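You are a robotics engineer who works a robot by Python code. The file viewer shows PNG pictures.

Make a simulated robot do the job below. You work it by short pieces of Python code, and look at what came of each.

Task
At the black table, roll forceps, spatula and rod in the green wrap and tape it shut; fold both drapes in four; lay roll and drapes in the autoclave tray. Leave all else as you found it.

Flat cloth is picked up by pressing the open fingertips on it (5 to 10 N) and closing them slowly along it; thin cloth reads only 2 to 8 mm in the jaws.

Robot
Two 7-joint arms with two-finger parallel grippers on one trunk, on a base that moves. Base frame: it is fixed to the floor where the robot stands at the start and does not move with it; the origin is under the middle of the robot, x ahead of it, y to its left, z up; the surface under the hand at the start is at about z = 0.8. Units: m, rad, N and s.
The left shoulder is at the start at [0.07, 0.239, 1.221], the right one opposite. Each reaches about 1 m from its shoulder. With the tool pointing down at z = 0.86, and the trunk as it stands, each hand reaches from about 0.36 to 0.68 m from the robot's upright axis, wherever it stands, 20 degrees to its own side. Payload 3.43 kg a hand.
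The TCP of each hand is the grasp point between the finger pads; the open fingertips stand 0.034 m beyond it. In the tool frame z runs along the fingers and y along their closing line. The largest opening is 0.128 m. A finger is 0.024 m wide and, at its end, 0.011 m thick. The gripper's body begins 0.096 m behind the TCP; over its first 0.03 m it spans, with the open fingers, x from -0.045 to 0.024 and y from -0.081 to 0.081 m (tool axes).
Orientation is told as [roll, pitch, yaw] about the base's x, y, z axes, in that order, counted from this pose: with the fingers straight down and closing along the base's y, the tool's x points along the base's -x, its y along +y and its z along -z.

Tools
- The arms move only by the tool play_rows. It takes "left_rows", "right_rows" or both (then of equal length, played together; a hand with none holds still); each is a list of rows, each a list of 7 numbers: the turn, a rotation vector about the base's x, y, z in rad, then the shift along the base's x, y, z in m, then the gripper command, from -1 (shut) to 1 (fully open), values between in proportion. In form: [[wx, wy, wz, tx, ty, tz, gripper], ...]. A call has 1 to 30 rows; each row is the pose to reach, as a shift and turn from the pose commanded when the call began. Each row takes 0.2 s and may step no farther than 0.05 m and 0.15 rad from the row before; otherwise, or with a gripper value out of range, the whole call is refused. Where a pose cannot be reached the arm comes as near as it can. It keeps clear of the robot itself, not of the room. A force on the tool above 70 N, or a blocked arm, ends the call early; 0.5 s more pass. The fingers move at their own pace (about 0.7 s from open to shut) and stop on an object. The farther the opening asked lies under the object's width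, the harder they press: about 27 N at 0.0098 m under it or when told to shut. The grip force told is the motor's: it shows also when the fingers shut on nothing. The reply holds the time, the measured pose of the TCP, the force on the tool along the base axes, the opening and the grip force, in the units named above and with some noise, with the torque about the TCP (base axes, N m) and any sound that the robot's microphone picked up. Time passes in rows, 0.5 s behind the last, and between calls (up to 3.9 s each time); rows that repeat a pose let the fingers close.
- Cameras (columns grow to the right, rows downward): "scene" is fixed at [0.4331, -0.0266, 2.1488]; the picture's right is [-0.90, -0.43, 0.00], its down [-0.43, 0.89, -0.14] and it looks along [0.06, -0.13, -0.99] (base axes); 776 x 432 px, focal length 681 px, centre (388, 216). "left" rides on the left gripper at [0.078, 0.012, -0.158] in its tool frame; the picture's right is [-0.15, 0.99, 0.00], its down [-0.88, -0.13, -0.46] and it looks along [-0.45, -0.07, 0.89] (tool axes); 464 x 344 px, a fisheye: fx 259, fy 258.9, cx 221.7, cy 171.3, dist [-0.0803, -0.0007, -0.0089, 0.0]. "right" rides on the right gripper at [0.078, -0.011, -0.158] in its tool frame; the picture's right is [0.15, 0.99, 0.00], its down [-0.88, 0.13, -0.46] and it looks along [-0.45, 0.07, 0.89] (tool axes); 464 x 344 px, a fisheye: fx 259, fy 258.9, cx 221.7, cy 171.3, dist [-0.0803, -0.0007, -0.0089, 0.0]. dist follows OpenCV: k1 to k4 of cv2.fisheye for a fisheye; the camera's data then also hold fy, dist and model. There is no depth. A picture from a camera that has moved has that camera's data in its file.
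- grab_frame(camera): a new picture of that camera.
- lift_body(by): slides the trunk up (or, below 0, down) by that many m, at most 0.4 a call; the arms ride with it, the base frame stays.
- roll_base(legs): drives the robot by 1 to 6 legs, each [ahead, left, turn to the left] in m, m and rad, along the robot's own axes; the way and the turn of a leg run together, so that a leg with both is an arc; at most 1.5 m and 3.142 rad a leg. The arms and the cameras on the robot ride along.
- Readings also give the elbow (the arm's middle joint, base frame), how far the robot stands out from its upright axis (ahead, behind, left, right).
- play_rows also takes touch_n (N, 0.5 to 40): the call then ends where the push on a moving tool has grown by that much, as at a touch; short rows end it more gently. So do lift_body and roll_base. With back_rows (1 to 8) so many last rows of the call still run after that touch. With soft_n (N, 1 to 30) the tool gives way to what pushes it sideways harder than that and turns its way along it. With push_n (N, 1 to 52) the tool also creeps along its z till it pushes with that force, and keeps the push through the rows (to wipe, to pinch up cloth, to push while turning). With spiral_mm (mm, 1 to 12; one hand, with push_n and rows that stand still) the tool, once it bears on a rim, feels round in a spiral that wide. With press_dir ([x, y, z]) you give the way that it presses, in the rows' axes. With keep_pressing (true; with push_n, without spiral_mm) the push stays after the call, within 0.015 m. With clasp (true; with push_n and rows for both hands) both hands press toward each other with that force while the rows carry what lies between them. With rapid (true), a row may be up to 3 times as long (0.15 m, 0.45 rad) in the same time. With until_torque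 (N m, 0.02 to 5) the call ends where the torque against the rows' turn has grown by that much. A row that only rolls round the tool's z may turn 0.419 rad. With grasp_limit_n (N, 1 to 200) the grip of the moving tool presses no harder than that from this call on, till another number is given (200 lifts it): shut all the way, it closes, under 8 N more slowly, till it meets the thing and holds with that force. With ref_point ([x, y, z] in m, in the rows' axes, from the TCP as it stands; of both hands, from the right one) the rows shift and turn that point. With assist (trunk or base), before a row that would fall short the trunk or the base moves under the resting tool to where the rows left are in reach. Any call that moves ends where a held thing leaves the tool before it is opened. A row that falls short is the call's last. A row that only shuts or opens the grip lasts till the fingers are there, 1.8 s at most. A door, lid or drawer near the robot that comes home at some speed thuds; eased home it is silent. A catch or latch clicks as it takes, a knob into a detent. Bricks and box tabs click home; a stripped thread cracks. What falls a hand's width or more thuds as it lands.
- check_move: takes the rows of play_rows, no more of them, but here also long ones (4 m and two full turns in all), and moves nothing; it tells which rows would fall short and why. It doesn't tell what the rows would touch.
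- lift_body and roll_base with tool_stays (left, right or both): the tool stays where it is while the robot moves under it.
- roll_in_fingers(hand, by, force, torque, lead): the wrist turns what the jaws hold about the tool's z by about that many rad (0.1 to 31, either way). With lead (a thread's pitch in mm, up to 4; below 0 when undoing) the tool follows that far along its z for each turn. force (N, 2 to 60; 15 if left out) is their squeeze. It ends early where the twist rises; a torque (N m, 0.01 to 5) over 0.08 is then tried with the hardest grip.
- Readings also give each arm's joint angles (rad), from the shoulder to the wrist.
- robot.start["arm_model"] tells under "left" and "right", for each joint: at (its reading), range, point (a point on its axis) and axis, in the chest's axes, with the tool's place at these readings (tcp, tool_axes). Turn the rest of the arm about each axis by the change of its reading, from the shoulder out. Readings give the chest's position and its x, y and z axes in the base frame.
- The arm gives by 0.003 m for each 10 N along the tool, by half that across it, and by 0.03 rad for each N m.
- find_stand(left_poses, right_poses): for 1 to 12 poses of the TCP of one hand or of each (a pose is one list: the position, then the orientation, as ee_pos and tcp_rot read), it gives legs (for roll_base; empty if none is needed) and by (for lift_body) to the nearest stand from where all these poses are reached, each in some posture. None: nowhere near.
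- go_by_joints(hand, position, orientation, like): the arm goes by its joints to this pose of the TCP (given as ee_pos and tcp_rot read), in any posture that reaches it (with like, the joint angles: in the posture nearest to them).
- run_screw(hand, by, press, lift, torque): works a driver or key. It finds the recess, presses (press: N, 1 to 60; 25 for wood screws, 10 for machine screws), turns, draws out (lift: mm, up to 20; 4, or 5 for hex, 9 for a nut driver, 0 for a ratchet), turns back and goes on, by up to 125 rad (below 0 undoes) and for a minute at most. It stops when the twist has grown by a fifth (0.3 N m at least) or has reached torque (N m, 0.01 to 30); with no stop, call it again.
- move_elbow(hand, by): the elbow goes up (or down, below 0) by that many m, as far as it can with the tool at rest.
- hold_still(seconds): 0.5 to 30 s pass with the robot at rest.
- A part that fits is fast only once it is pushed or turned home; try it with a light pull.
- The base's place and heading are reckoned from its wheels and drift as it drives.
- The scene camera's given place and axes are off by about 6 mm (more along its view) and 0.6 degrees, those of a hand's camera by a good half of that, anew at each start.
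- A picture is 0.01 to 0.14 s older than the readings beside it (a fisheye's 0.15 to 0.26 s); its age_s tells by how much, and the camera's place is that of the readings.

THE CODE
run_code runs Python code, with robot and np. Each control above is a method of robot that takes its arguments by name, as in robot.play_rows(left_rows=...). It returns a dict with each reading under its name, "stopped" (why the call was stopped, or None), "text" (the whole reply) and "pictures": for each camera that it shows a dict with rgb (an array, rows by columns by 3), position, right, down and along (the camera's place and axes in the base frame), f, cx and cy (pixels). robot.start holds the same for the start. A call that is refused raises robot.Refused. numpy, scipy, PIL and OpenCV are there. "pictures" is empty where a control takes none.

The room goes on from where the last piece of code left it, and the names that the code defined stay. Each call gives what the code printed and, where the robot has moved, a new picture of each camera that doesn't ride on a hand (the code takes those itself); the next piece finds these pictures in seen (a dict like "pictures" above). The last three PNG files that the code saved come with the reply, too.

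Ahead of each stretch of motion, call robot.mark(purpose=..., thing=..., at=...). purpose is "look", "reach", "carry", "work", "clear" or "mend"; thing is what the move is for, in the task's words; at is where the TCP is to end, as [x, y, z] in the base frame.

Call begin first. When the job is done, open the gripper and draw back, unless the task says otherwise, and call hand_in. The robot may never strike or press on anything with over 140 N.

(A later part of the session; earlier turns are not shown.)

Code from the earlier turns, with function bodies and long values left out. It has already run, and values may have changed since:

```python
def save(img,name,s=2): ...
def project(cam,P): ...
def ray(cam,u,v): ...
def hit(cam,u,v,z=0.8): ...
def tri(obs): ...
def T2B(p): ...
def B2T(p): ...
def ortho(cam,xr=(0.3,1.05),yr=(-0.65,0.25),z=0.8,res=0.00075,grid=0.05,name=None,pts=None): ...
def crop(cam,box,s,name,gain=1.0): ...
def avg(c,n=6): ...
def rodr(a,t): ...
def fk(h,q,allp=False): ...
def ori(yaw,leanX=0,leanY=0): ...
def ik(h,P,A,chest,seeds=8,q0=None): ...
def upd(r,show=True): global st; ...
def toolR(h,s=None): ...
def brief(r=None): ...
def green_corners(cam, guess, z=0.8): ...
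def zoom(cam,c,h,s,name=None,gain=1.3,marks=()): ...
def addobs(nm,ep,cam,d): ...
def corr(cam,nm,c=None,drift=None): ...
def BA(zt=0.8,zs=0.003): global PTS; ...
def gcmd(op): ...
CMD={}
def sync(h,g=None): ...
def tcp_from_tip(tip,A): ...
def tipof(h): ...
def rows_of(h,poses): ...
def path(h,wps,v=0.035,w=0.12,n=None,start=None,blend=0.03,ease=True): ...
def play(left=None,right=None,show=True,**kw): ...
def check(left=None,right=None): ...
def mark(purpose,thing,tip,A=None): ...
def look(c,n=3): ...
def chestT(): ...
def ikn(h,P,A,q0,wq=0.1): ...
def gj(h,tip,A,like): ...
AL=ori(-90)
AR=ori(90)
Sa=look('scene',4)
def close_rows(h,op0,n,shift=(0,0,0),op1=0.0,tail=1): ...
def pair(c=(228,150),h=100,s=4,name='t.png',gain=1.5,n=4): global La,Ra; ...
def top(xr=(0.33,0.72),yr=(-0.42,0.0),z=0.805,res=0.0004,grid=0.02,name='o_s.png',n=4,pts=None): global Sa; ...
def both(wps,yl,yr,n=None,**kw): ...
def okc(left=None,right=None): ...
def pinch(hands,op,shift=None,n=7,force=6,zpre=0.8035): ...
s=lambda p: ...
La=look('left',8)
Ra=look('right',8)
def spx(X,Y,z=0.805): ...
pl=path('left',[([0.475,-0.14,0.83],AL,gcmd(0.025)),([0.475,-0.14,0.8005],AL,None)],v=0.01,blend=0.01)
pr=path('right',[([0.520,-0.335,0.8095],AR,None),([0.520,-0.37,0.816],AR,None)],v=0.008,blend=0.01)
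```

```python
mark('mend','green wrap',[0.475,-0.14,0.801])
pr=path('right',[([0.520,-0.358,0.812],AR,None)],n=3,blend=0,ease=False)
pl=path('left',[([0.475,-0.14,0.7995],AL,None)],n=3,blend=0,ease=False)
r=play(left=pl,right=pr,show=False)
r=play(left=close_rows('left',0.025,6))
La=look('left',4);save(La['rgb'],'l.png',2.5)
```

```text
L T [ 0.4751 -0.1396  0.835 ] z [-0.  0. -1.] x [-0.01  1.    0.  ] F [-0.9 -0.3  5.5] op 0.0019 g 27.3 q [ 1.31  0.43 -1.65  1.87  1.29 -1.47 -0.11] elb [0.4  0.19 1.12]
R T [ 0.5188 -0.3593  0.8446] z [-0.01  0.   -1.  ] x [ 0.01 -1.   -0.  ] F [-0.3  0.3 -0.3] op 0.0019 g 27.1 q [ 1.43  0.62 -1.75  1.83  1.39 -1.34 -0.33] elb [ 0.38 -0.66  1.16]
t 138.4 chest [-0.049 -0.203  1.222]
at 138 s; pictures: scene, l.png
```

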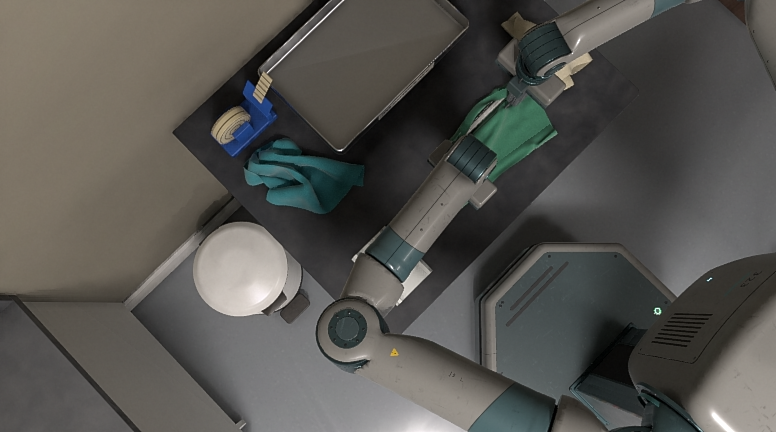

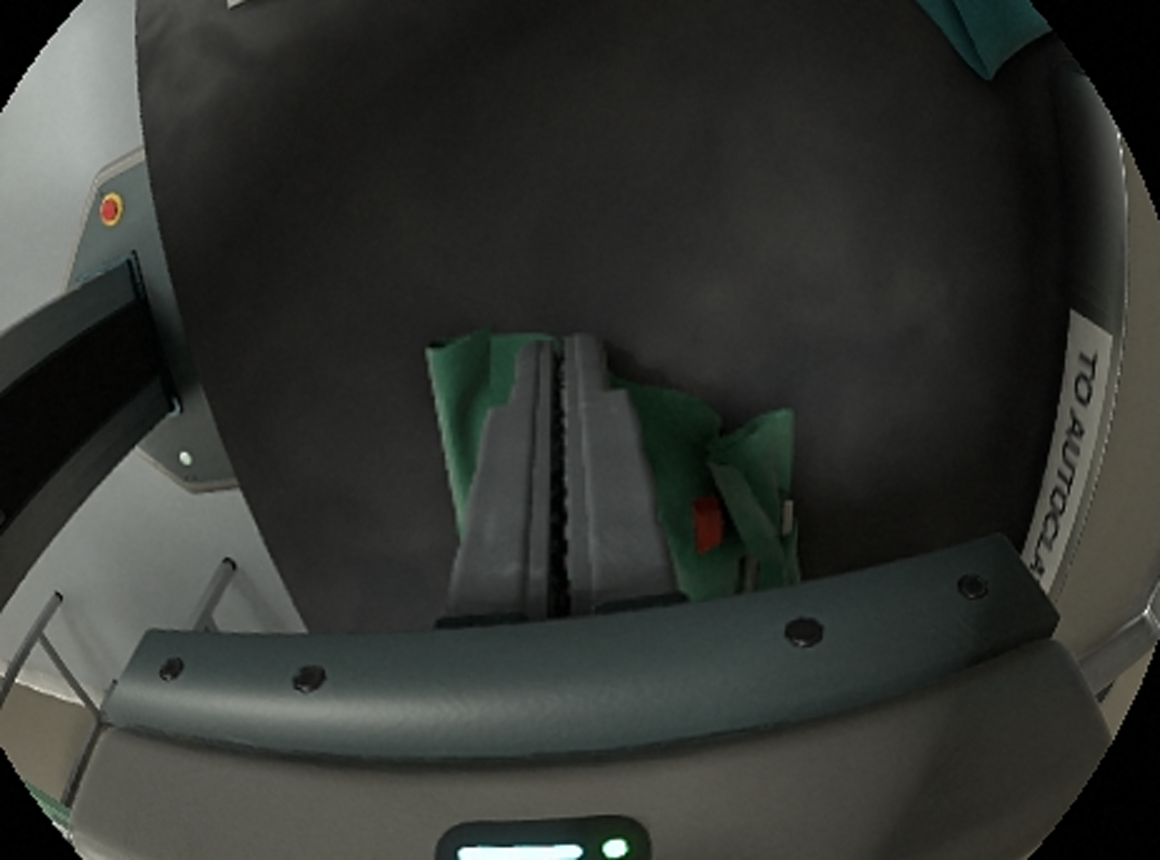

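```python
mark('mend','spatula',[0.49,-0.095,0.807])
pl=path('left',[([0.48,-0.135,0.807],AL,None),([0.49,-0.095,0.807],AL,None)],v=0.003,blend=0.005,ease=False)
r=play(left=pl,touch_n=10)
pair(c=(228,160),h=130,s=3);top(xr=(0.36,0.62),yr=(-0.45,-0.05),res=0.00035,n=3)
```

```text
L T [ 0.4896 -0.0962  0.8408] z [-0. -0. -1.] x [-0.  1. -0.] F [ 0.8 -5.5  0.5] op 0.0019 g 27.3 q [ 1.32  0.52 -1.63  1.88  1.31 -1.46 -0.2 ] elb [0.39 0.23 1.12]
R T [ 0.5187 -0.3578  0.8446] z [-0.01  0.01 -1.  ] x [ 0.01 -1.   -0.01] F [-0.7  4.9 -0.6] op 0.0019 g 26.6 q [ 1.43  0.62 -1.75  1.83  1.39 -1.34 -0.33] elb [ 0.38 -0.66  1.16]
t 142.5 chest [-0.049 -0.203  1.222]
at 143 s; pictures: scene, t.png, o_s.png
```

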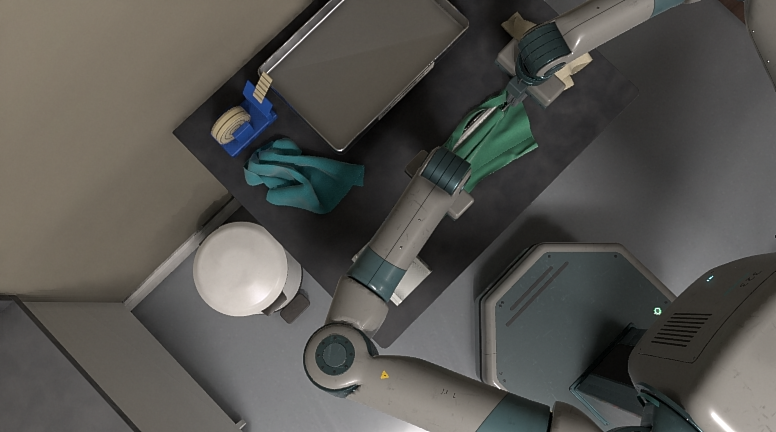

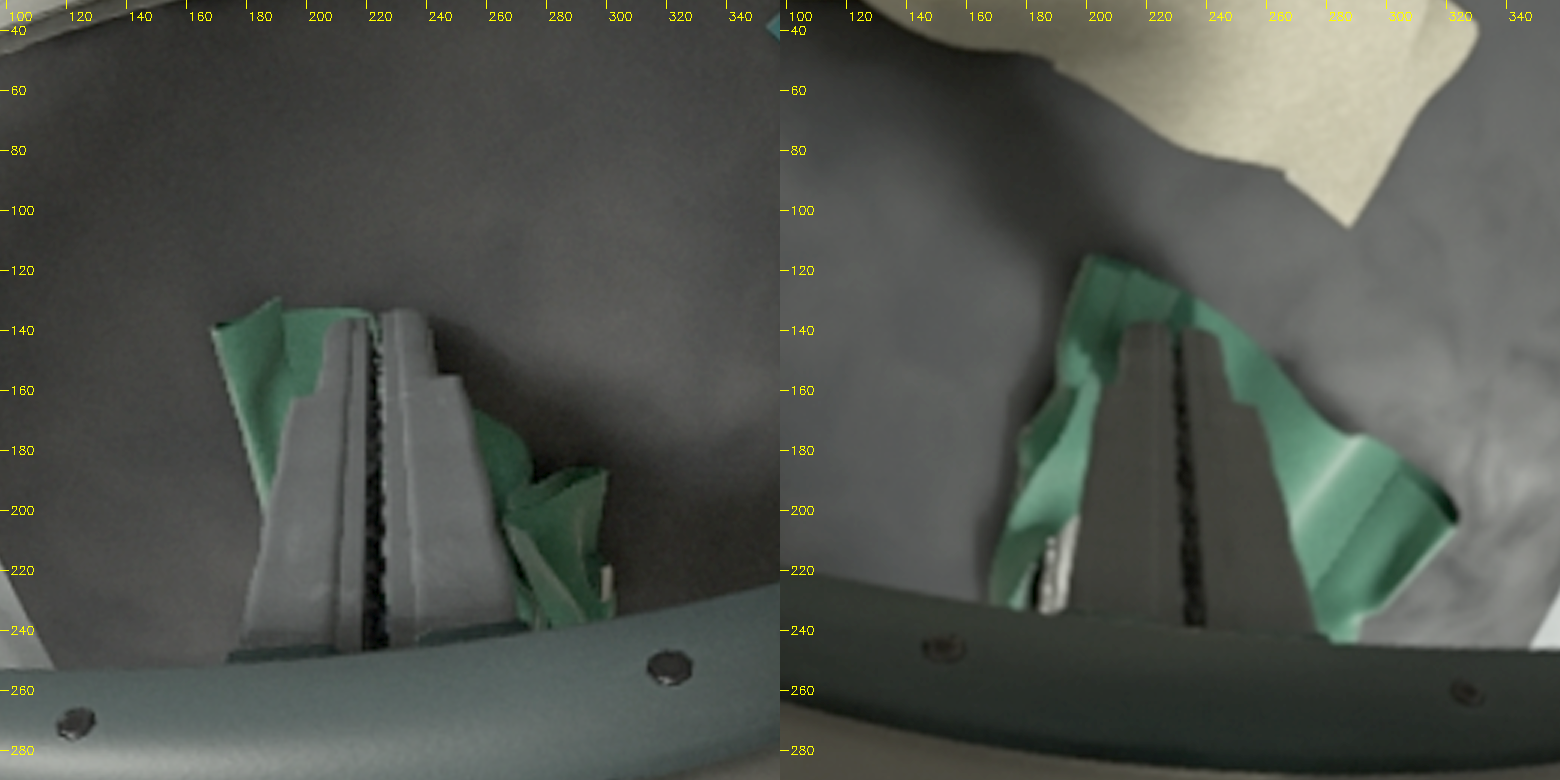

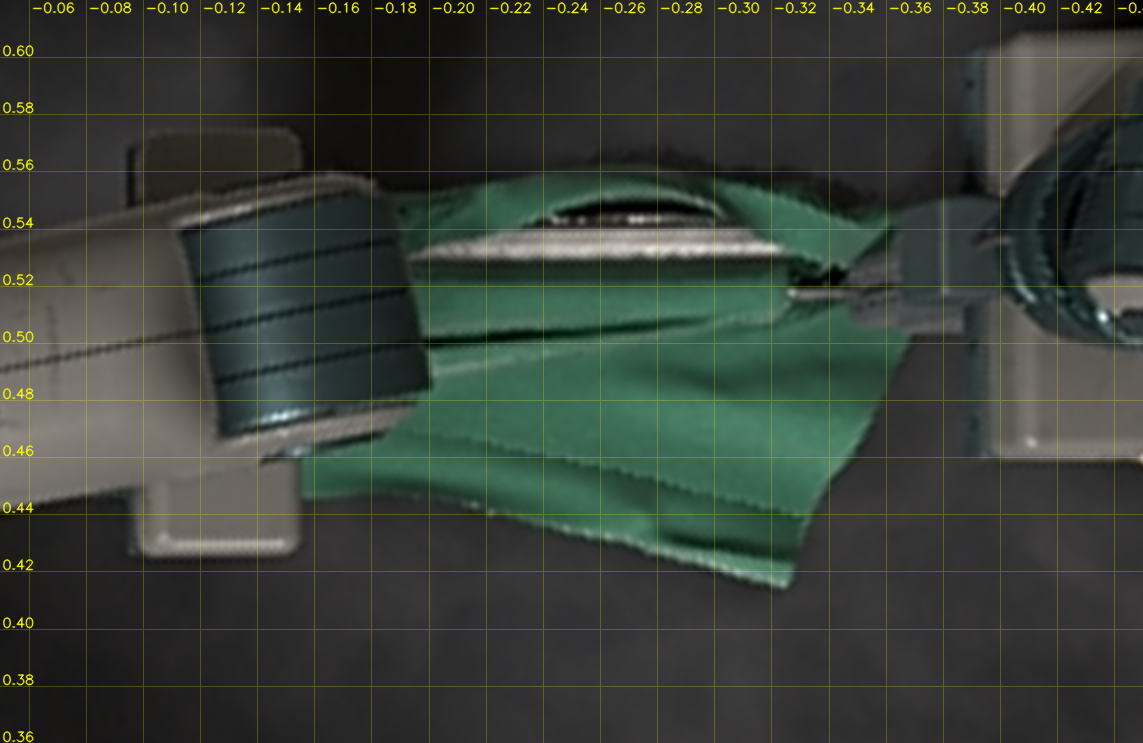

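```python
top(xr=(0.46,0.58),yr=(-0.26,-0.12),z=0.812,res=0.00015,grid=0.01,n=8)
La=look('left',8);zoom(La,(262,205),50,10,'l.png',gain=1.5,marks=[project(La,T2B([0.52,y,0.812])) for y in(-0.17,-0.19,-0.21)]);
```

```text
at 143 s; pictures: o_s.png, l.png
```

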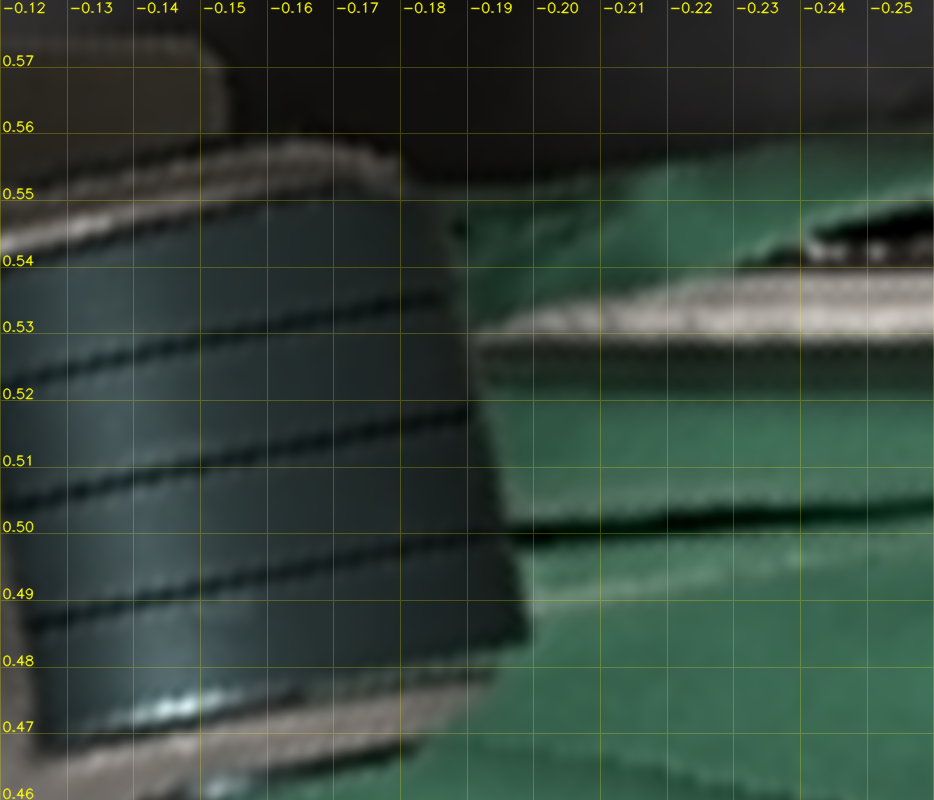

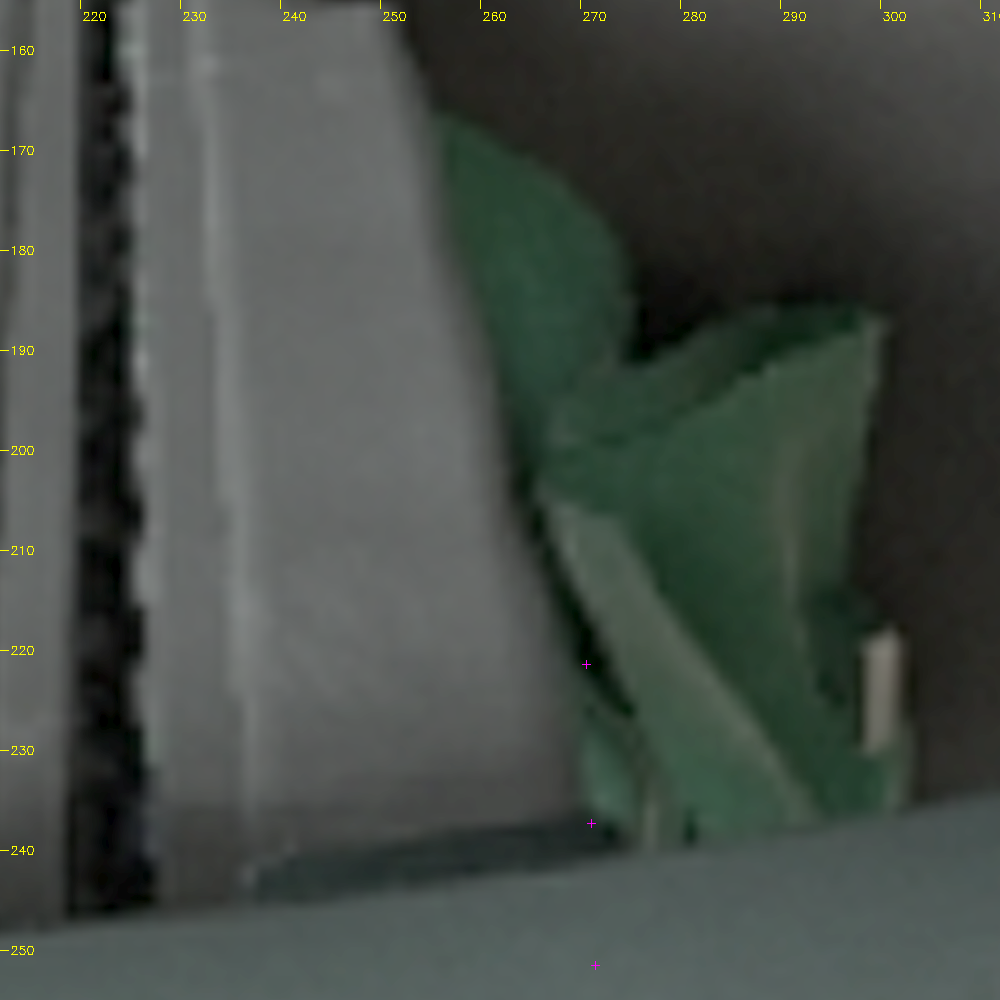

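```python
mark('mend','spatula',[0.495,-0.07,0.807])
pl=path('left',[([0.495,-0.07,0.807],AL,None)],v=0.003,blend=0.0,ease=False)
r=play(left=pl,touch_n=5)
pair(c=(228,160),h=130,s=3,n=2);top(xr=(0.36,0.62),yr=(-0.45,-0.05),res=0.00035,n=3)
```

```text
STOPPED: stopped in row 6 (left hand): the force on the tool changed by as much as was asked; the commanded pose now lies on the row's line, as far along as the tool got
L T [ 0.491  -0.0887  0.8406] z [-0.   -0.01 -1.  ] x [-0.    1.   -0.01] F [ 0.7 -6.5  0.5] op 0.0019 g 26.7 q [ 1.32  0.54 -1.63  1.88  1.31 -1.45 -0.21] elb [0.38 0.23 1.12]
R T [ 0.5179 -0.3541  0.8449] z [-0.01  0.02 -1.  ] x [ 0.01 -1.   -0.02] F [-0.6  6.9 -0.9] op 0.0019 g 26.7 q [ 1.42  0.62 -1.74  1.83  1.39 -1.34 -0.33] elb [ 0.38 -0.66  1.16]
t 144.9 chest [-0.048 -0.203  1.222]
at 146 s; pictures: scene, t.png, o_s.png
```

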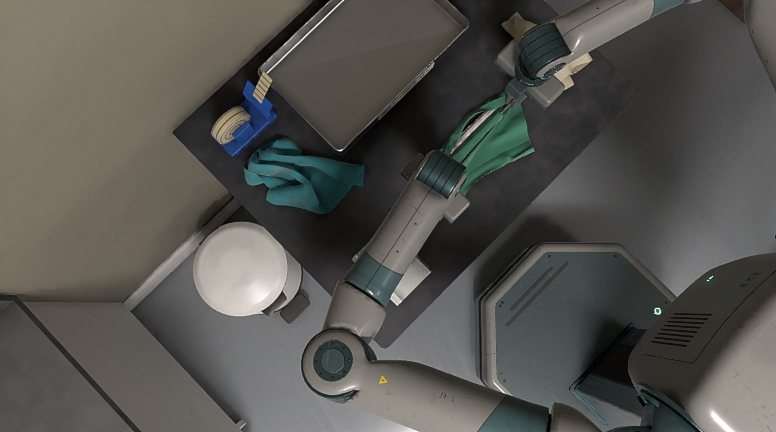

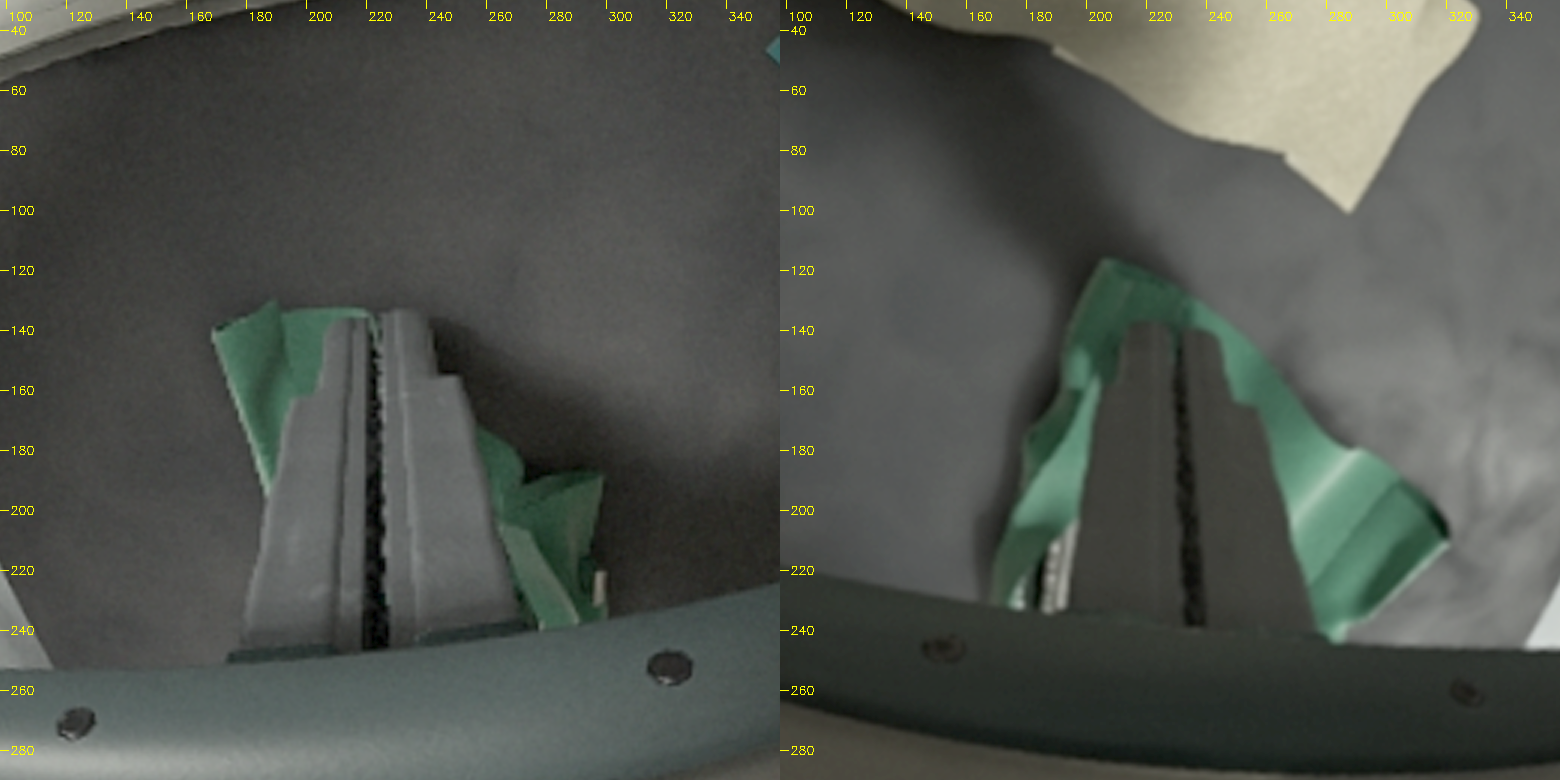

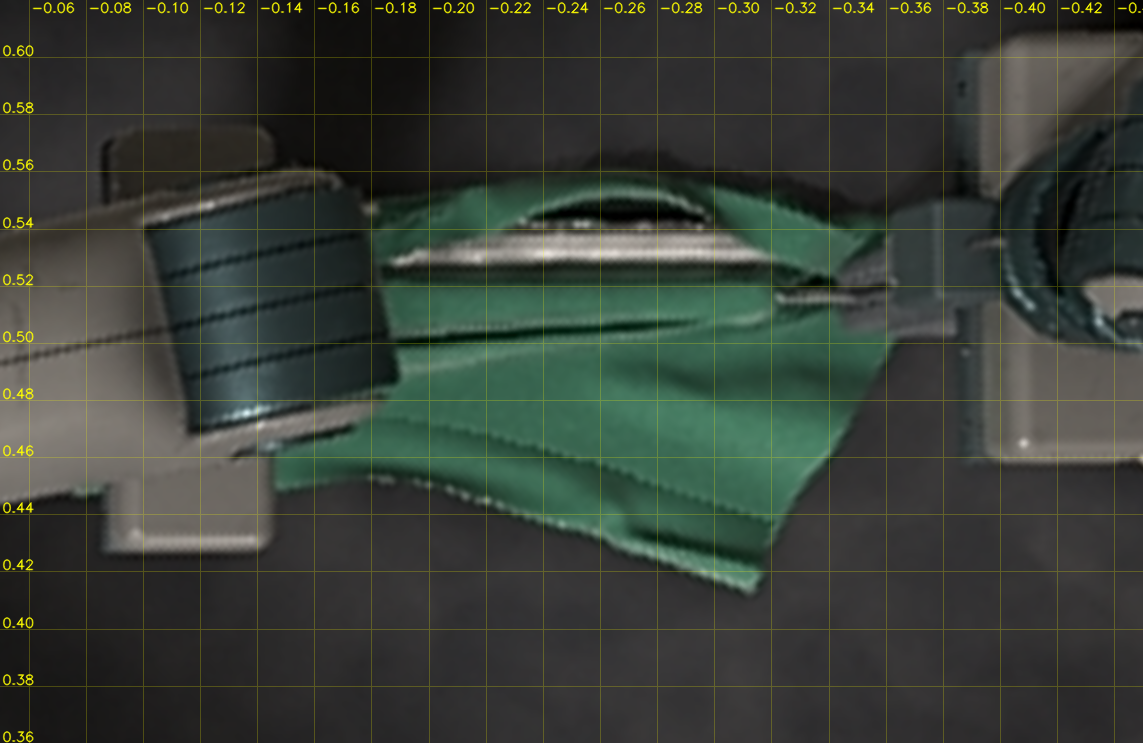

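```python
mark('mend','spatula',[0.565,-0.285,0.810])
sync('left');sync('right')
H0=np.array([0.517,-0.322]);H1=np.array([0.535,-0.275]);arm=np.array([0.001,-0.033])
def swing(a0,a1,Ha,Hb,z0,z1,n):
    out=[]
    for i in range(1,n+1):
        u=i/n;u=u*u*(3-2*u);a=a0+(a1-a0)*u;Hc=Ha+(Hb-Ha)*u
        t=Hc+rodr([0,0,1],np.radians(a))[:2,:2]@arm;A=ori(90+a)
        out.append((tcp_from_tip([t[0],t[1],z0+(z1-z0)*u],A),A,-1.0))
    return out
pr=swing(0,80,H0,H1,0.811,0.810,18)
pl=[]
for i in range(1,19):
    u=i/18;u=u*u*(3-2*u);e=min(1,i/4)
    pl.append((tcp_from_tip([0.491+0.018*u,-0.0887+0.047*u-0.013*e,0.8066],AL),AL,-1.0))
if okc(pl,pr): r=play(left=pl,right=pr)
pair(c=(228,160),h=130,s=3,n=2);top(xr=(0.34,0.62),yr=(-0.42,-0.02),res=0.00035,n=3)
```

```text
check: every row is in reach
L T [ 0.5091 -0.053   0.8404] z [-0.    0.01 -1.  ] x [-0.    1.    0.01] F [-0.1 -4.   0.2] op 0.0019 g 27.5 q [ 1.33  0.59 -1.62  1.84  1.32 -1.45 -0.3 ] elb [0.37 0.25 1.13]
R T [ 0.5684 -0.2803  0.8439] z [ 0.    0.01 -1.  ] x [ 0.98 -0.17  0.  ] F [-0.3  2.8 -0.3] op 0.0019 g 27.3 q [ 1.47  0.4  -1.79  1.6   1.46 -1.3  -1.74] elb [ 0.42 -0.58  1.17]
t 150.4 chest [-0.048 -0.202  1.222]
at 153 s; pictures: scene, t.png, o_s.png
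```

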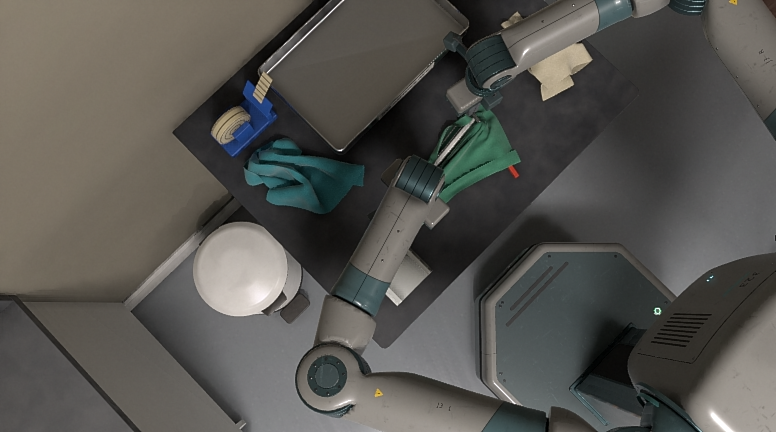

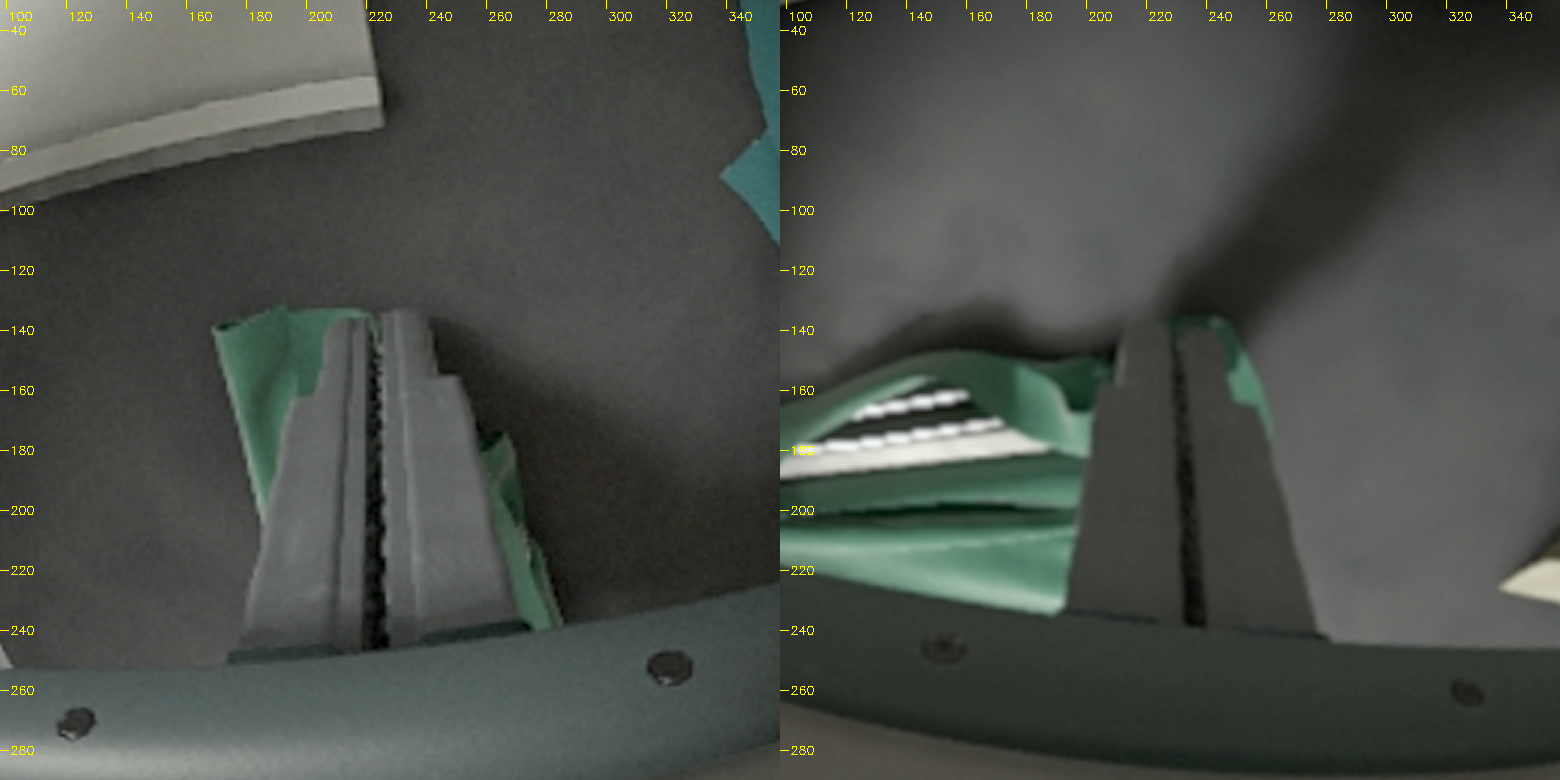

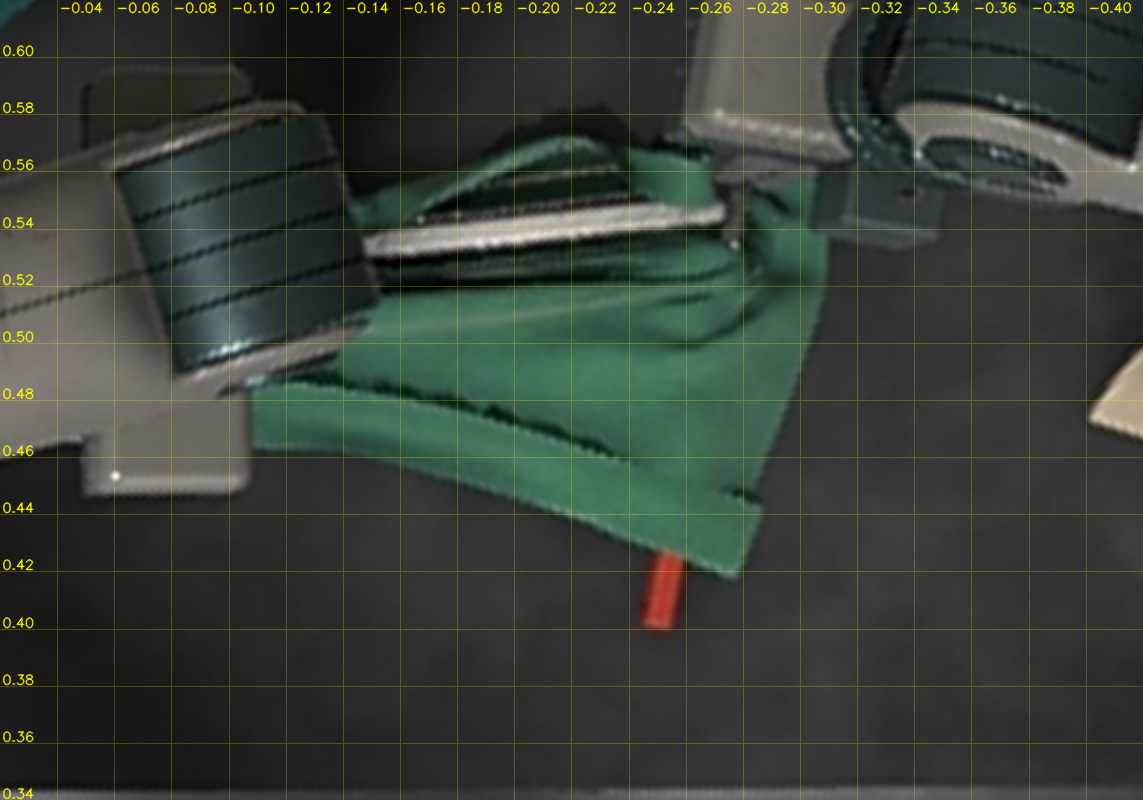

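```python
mark('mend','spatula',[0.408,-0.2515,0.83])
sync('left');sync('right')
A170=ori(170);A170l=ori(170,8);ALh=ori(-11,-12)
# ease the tension, let go
pl=path('left',[([0.509,-0.072,0.806],AL,None)],n=3,blend=0,ease=False)
pl+=[(pl[-1][0],AL,gcmd(0.016))]*2
pr=[(CMD['right']['p'],CMD['right']['A'],-1.0)]*3+[(tcp_from_tip([0.5684,-0.2803,0.808],A170),A170,gcmd(0.008))]*2
a=path('left',[([0.509,-0.072,0.85],AL,None),([0.408,-0.2,0.855],ori(-30,-8),gcmd(0.03)),([0.408,-0.2515,0.825],ALh,None)],v=0.025,blend=0.015,start=s(pl))
b=path('right',[([0.5684,-0.2803,0.832],A170,None),([0.538,-0.301,0.832],A170l,gcmd(0.002)),([0.538,-0.301,0.812],A170l,None)],n=len(a),v=0.025,blend=0.008,start=s(pr))
if okc(pl+a,pr+b): r=play(left=pl+a,right=pr+b)
pair(c=(228,160),h=130,s=3,n=2);top(xr=(0.34,0.62),yr=(-0.42,-0.02),res=0.00035,n=3)
```

```text
check: every row is in reach
L T [ 0.4006 -0.2511  0.858 ] z [ 0.2  -0.   -0.98] x [-0.96  0.19 -0.2 ] F [-0.6  0.6  0.6] op 0.0308 g 0.1 q [ 1.18  0.17 -1.56  2.05  1.   -1.75  1.62] elb [0.41 0.08 1.06]
R T [ 0.543  -0.3024  0.8457] z [-0.14 -0.01 -0.99] x [ 0.98 -0.17 -0.13] F [-0.   0.4  0.1] op 0.0 g 21.1 q [ 1.45  0.44 -1.77  1.58  1.58 -1.38 -1.81] elb [ 0.42 -0.59  1.17]
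t 158.2 chest [-0.049 -0.203  1.222]
at 158 s; pictures: scene, t.png, o_s.png
```

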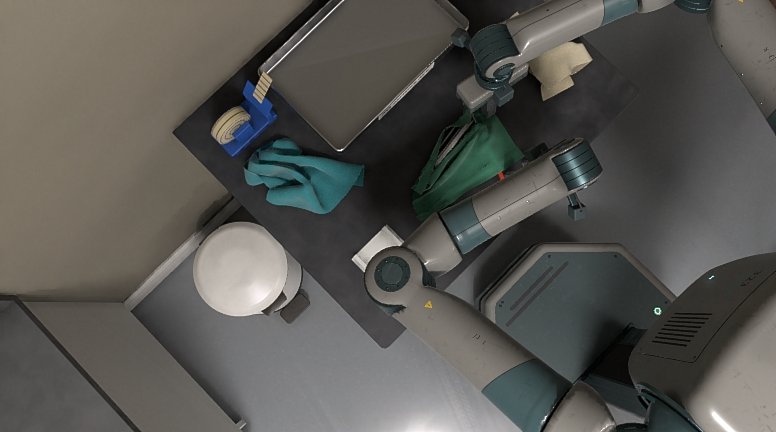

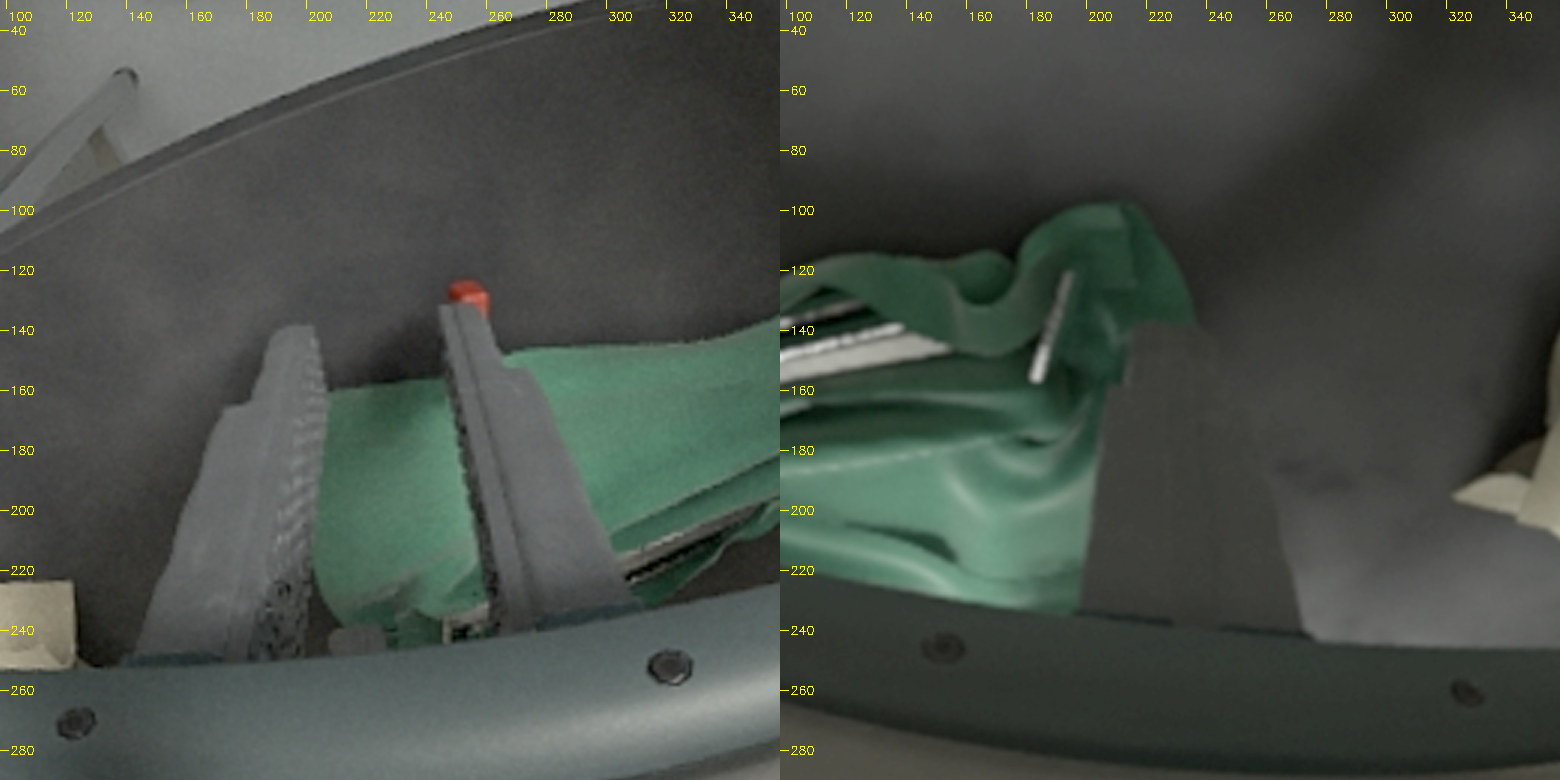

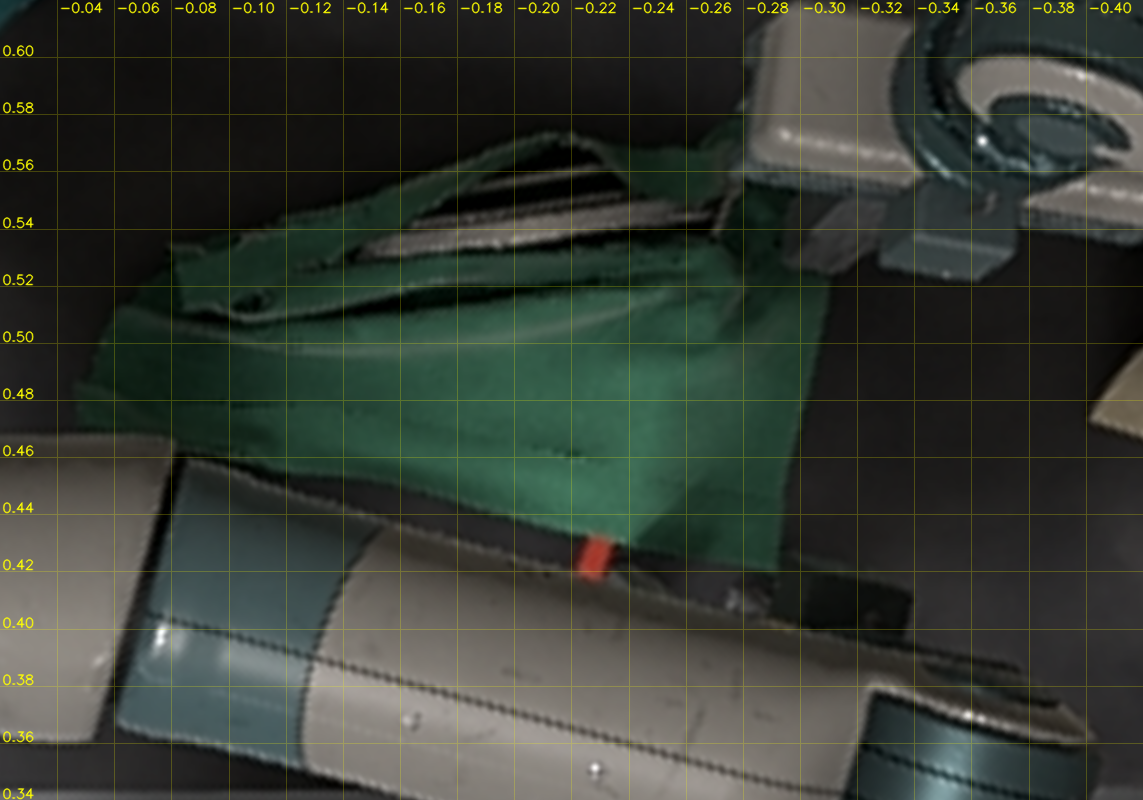

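```python
e=B2T(hit(La,254,126,0.808));print('end',e.round(4))
d=np.array([0.537,-0.27])-e[:2];d/=np.linalg.norm(d);yaw=np.degrees(np.arctan2(d[1],d[0]));print(yaw)
gp=e[:2]+d*0.008
ALh=ori(yaw,-7)
mark('mend','spatula',[gp[0],gp[1],0.8035])
pl=path('left',[([gp[0],gp[1],0.822],ALh,gcmd(0.026)),([gp[0],gp[1],0.8035],ALh,None)],v=0.007,blend=0.005)
pr=path('right',[([0.538,-0.299,0.8005],ori(170,8),None)],n=len(pl),blend=0)
if okc(pl,pr):
    r=play(left=pl,right=pr)
    r=play(left=close_rows('left',0.026,3,tail=1))
pair(c=(228,160),h=100,s=4,n=2)
```

```text
end [ 0.4056 -0.2245  0.808 ]
-19.11388054425709
check: every row is in reach
L T [ 0.409  -0.2269  0.8372] z [ 0.12  0.01 -0.99] x [-0.94  0.32 -0.11] F [-0.   0.1  0.7] op 0.0277 g 0.0 q [ 1.18  0.24 -1.57  2.    1.06 -1.68  1.4 ] elb [0.41 0.11 1.06]
R T [ 0.5433 -0.3003  0.8364] z [-0.14 -0.01 -0.99] x [ 0.98 -0.17 -0.13] F [-0.6 -0.6  5.7] op 0.0 g 21.1 q [ 1.44  0.43 -1.77  1.57  1.57 -1.38 -1.81] elb [ 0.42 -0.59  1.16]
t 160.2 chest [-0.049 -0.203  1.222]
L T [ 0.4089 -0.2274  0.8375] z [ 0.12  0.   -0.99] x [-0.94  0.32 -0.12] F [-0.4  0.3  0.9] op 0.0084 g 13.3 q [ 1.17  0.24 -1.57  2.01  1.06 -1.67  1.41] elb [0.41 0.11 1.06]
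R T [ 0.5431 -0.3005  0.8364] z [-0.14 -0.01 -0.99] x [ 0.98 -0.17 -0.13] F [ 0.4 -0.3  5.3] op 0.0 g 21.4 q [ 1.44  0.43 -1.77  1.57  1.57 -1.37 -1.81] elb [ 0.42 -0.59  1.16]
t 166.4 chest [-0.049 -0.203  1.222]
at 166 s; pictures: scene, t.png
```

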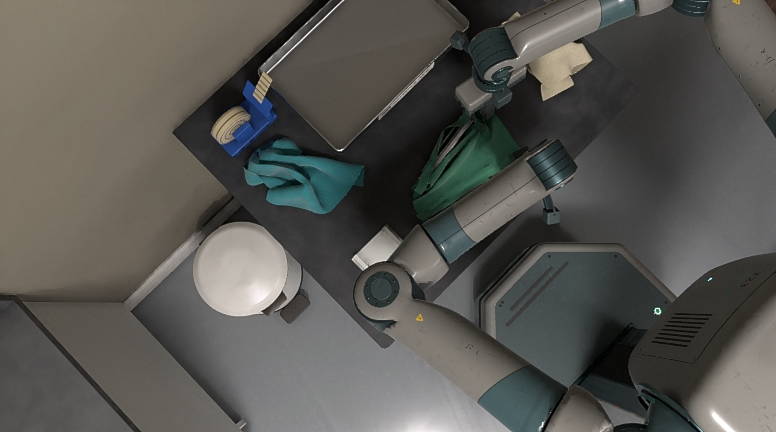

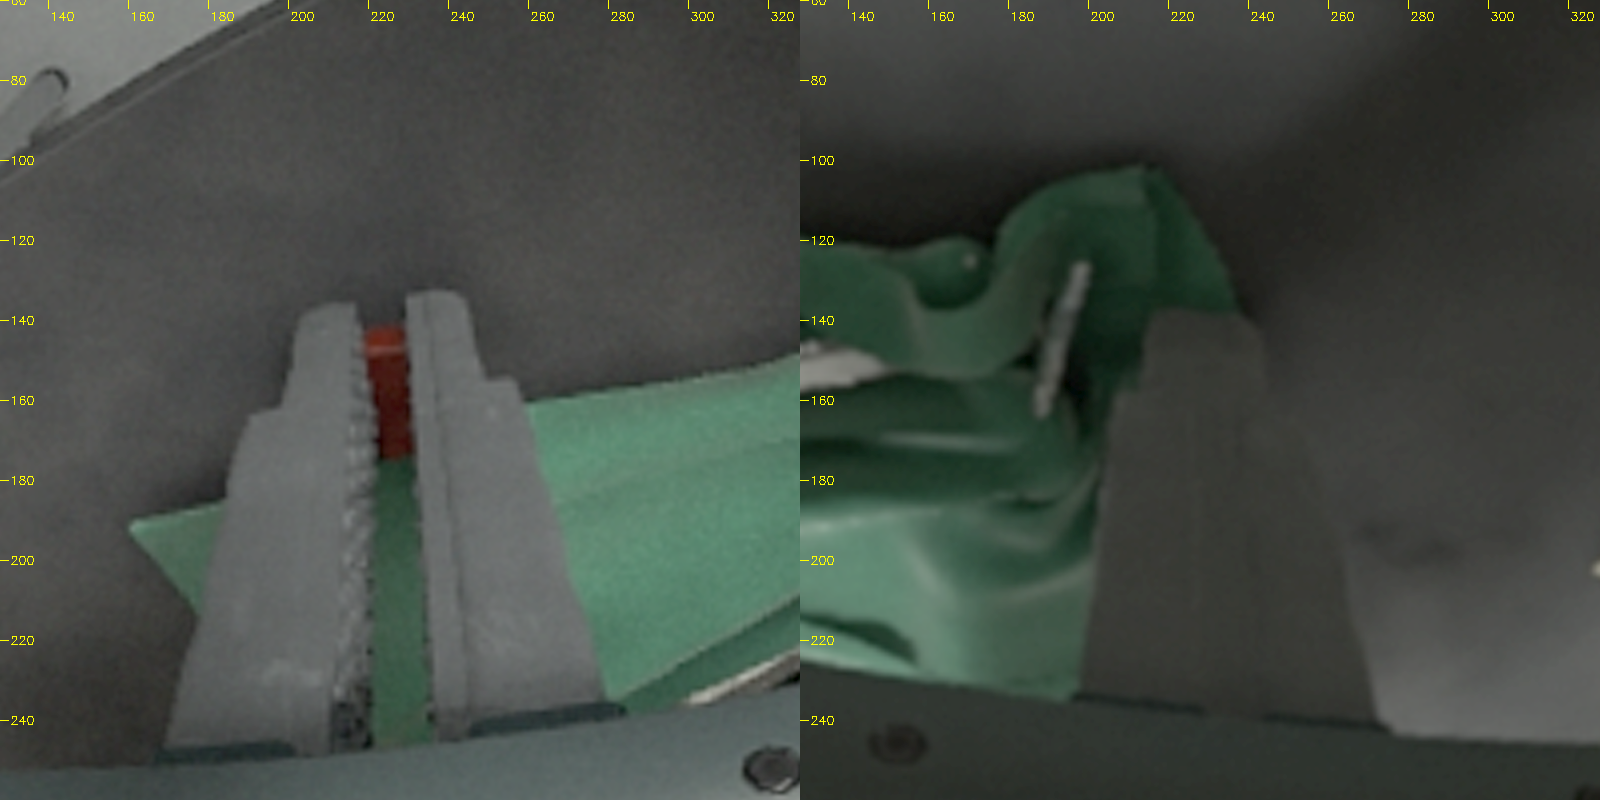

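```python
t1=gp-d*0.065
mark('mend','spatula',[t1[0],t1[1],0.806])
pl=path('left',[([t1[0],t1[1],0.8055],ori(yaw,-7),-1.0)],v=0.005,blend=0,ease=False)
pl=[(p,A,-1.0) for p,A,g in pl]
if okc(pl): r=play(left=pl,touch_n=6)
pair(c=(228,160),h=100,s=4,n=2);top(xr=(0.34,0.62),yr=(-0.42,-0.02),res=0.00035,n=3)
```

```text
check: every row is in reach
L T [ 0.3473 -0.2057  0.8397] z [ 0.13 -0.   -0.99] x [-0.94  0.32 -0.12] F [ 0.2 -0.2 -0.3] op 0.0084 g 13.6 q [ 1.14  0.26 -1.6   2.2   1.03 -1.74  1.56] elb [0.4  0.12 1.05]
R T [ 0.5428 -0.2999  0.8364] z [-0.14 -0.01 -0.99] x [ 0.98 -0.17 -0.13] F [-0.8  0.9  5.6] op 0.0 g 20.5 q [ 1.44  0.43 -1.77  1.57  1.57 -1.37 -1.81] elb [ 0.42 -0.59  1.16]
t 169.8 chest [-0.049 -0.203  1.222]
at 170 s; pictures: scene, t.png, o_s.png
```

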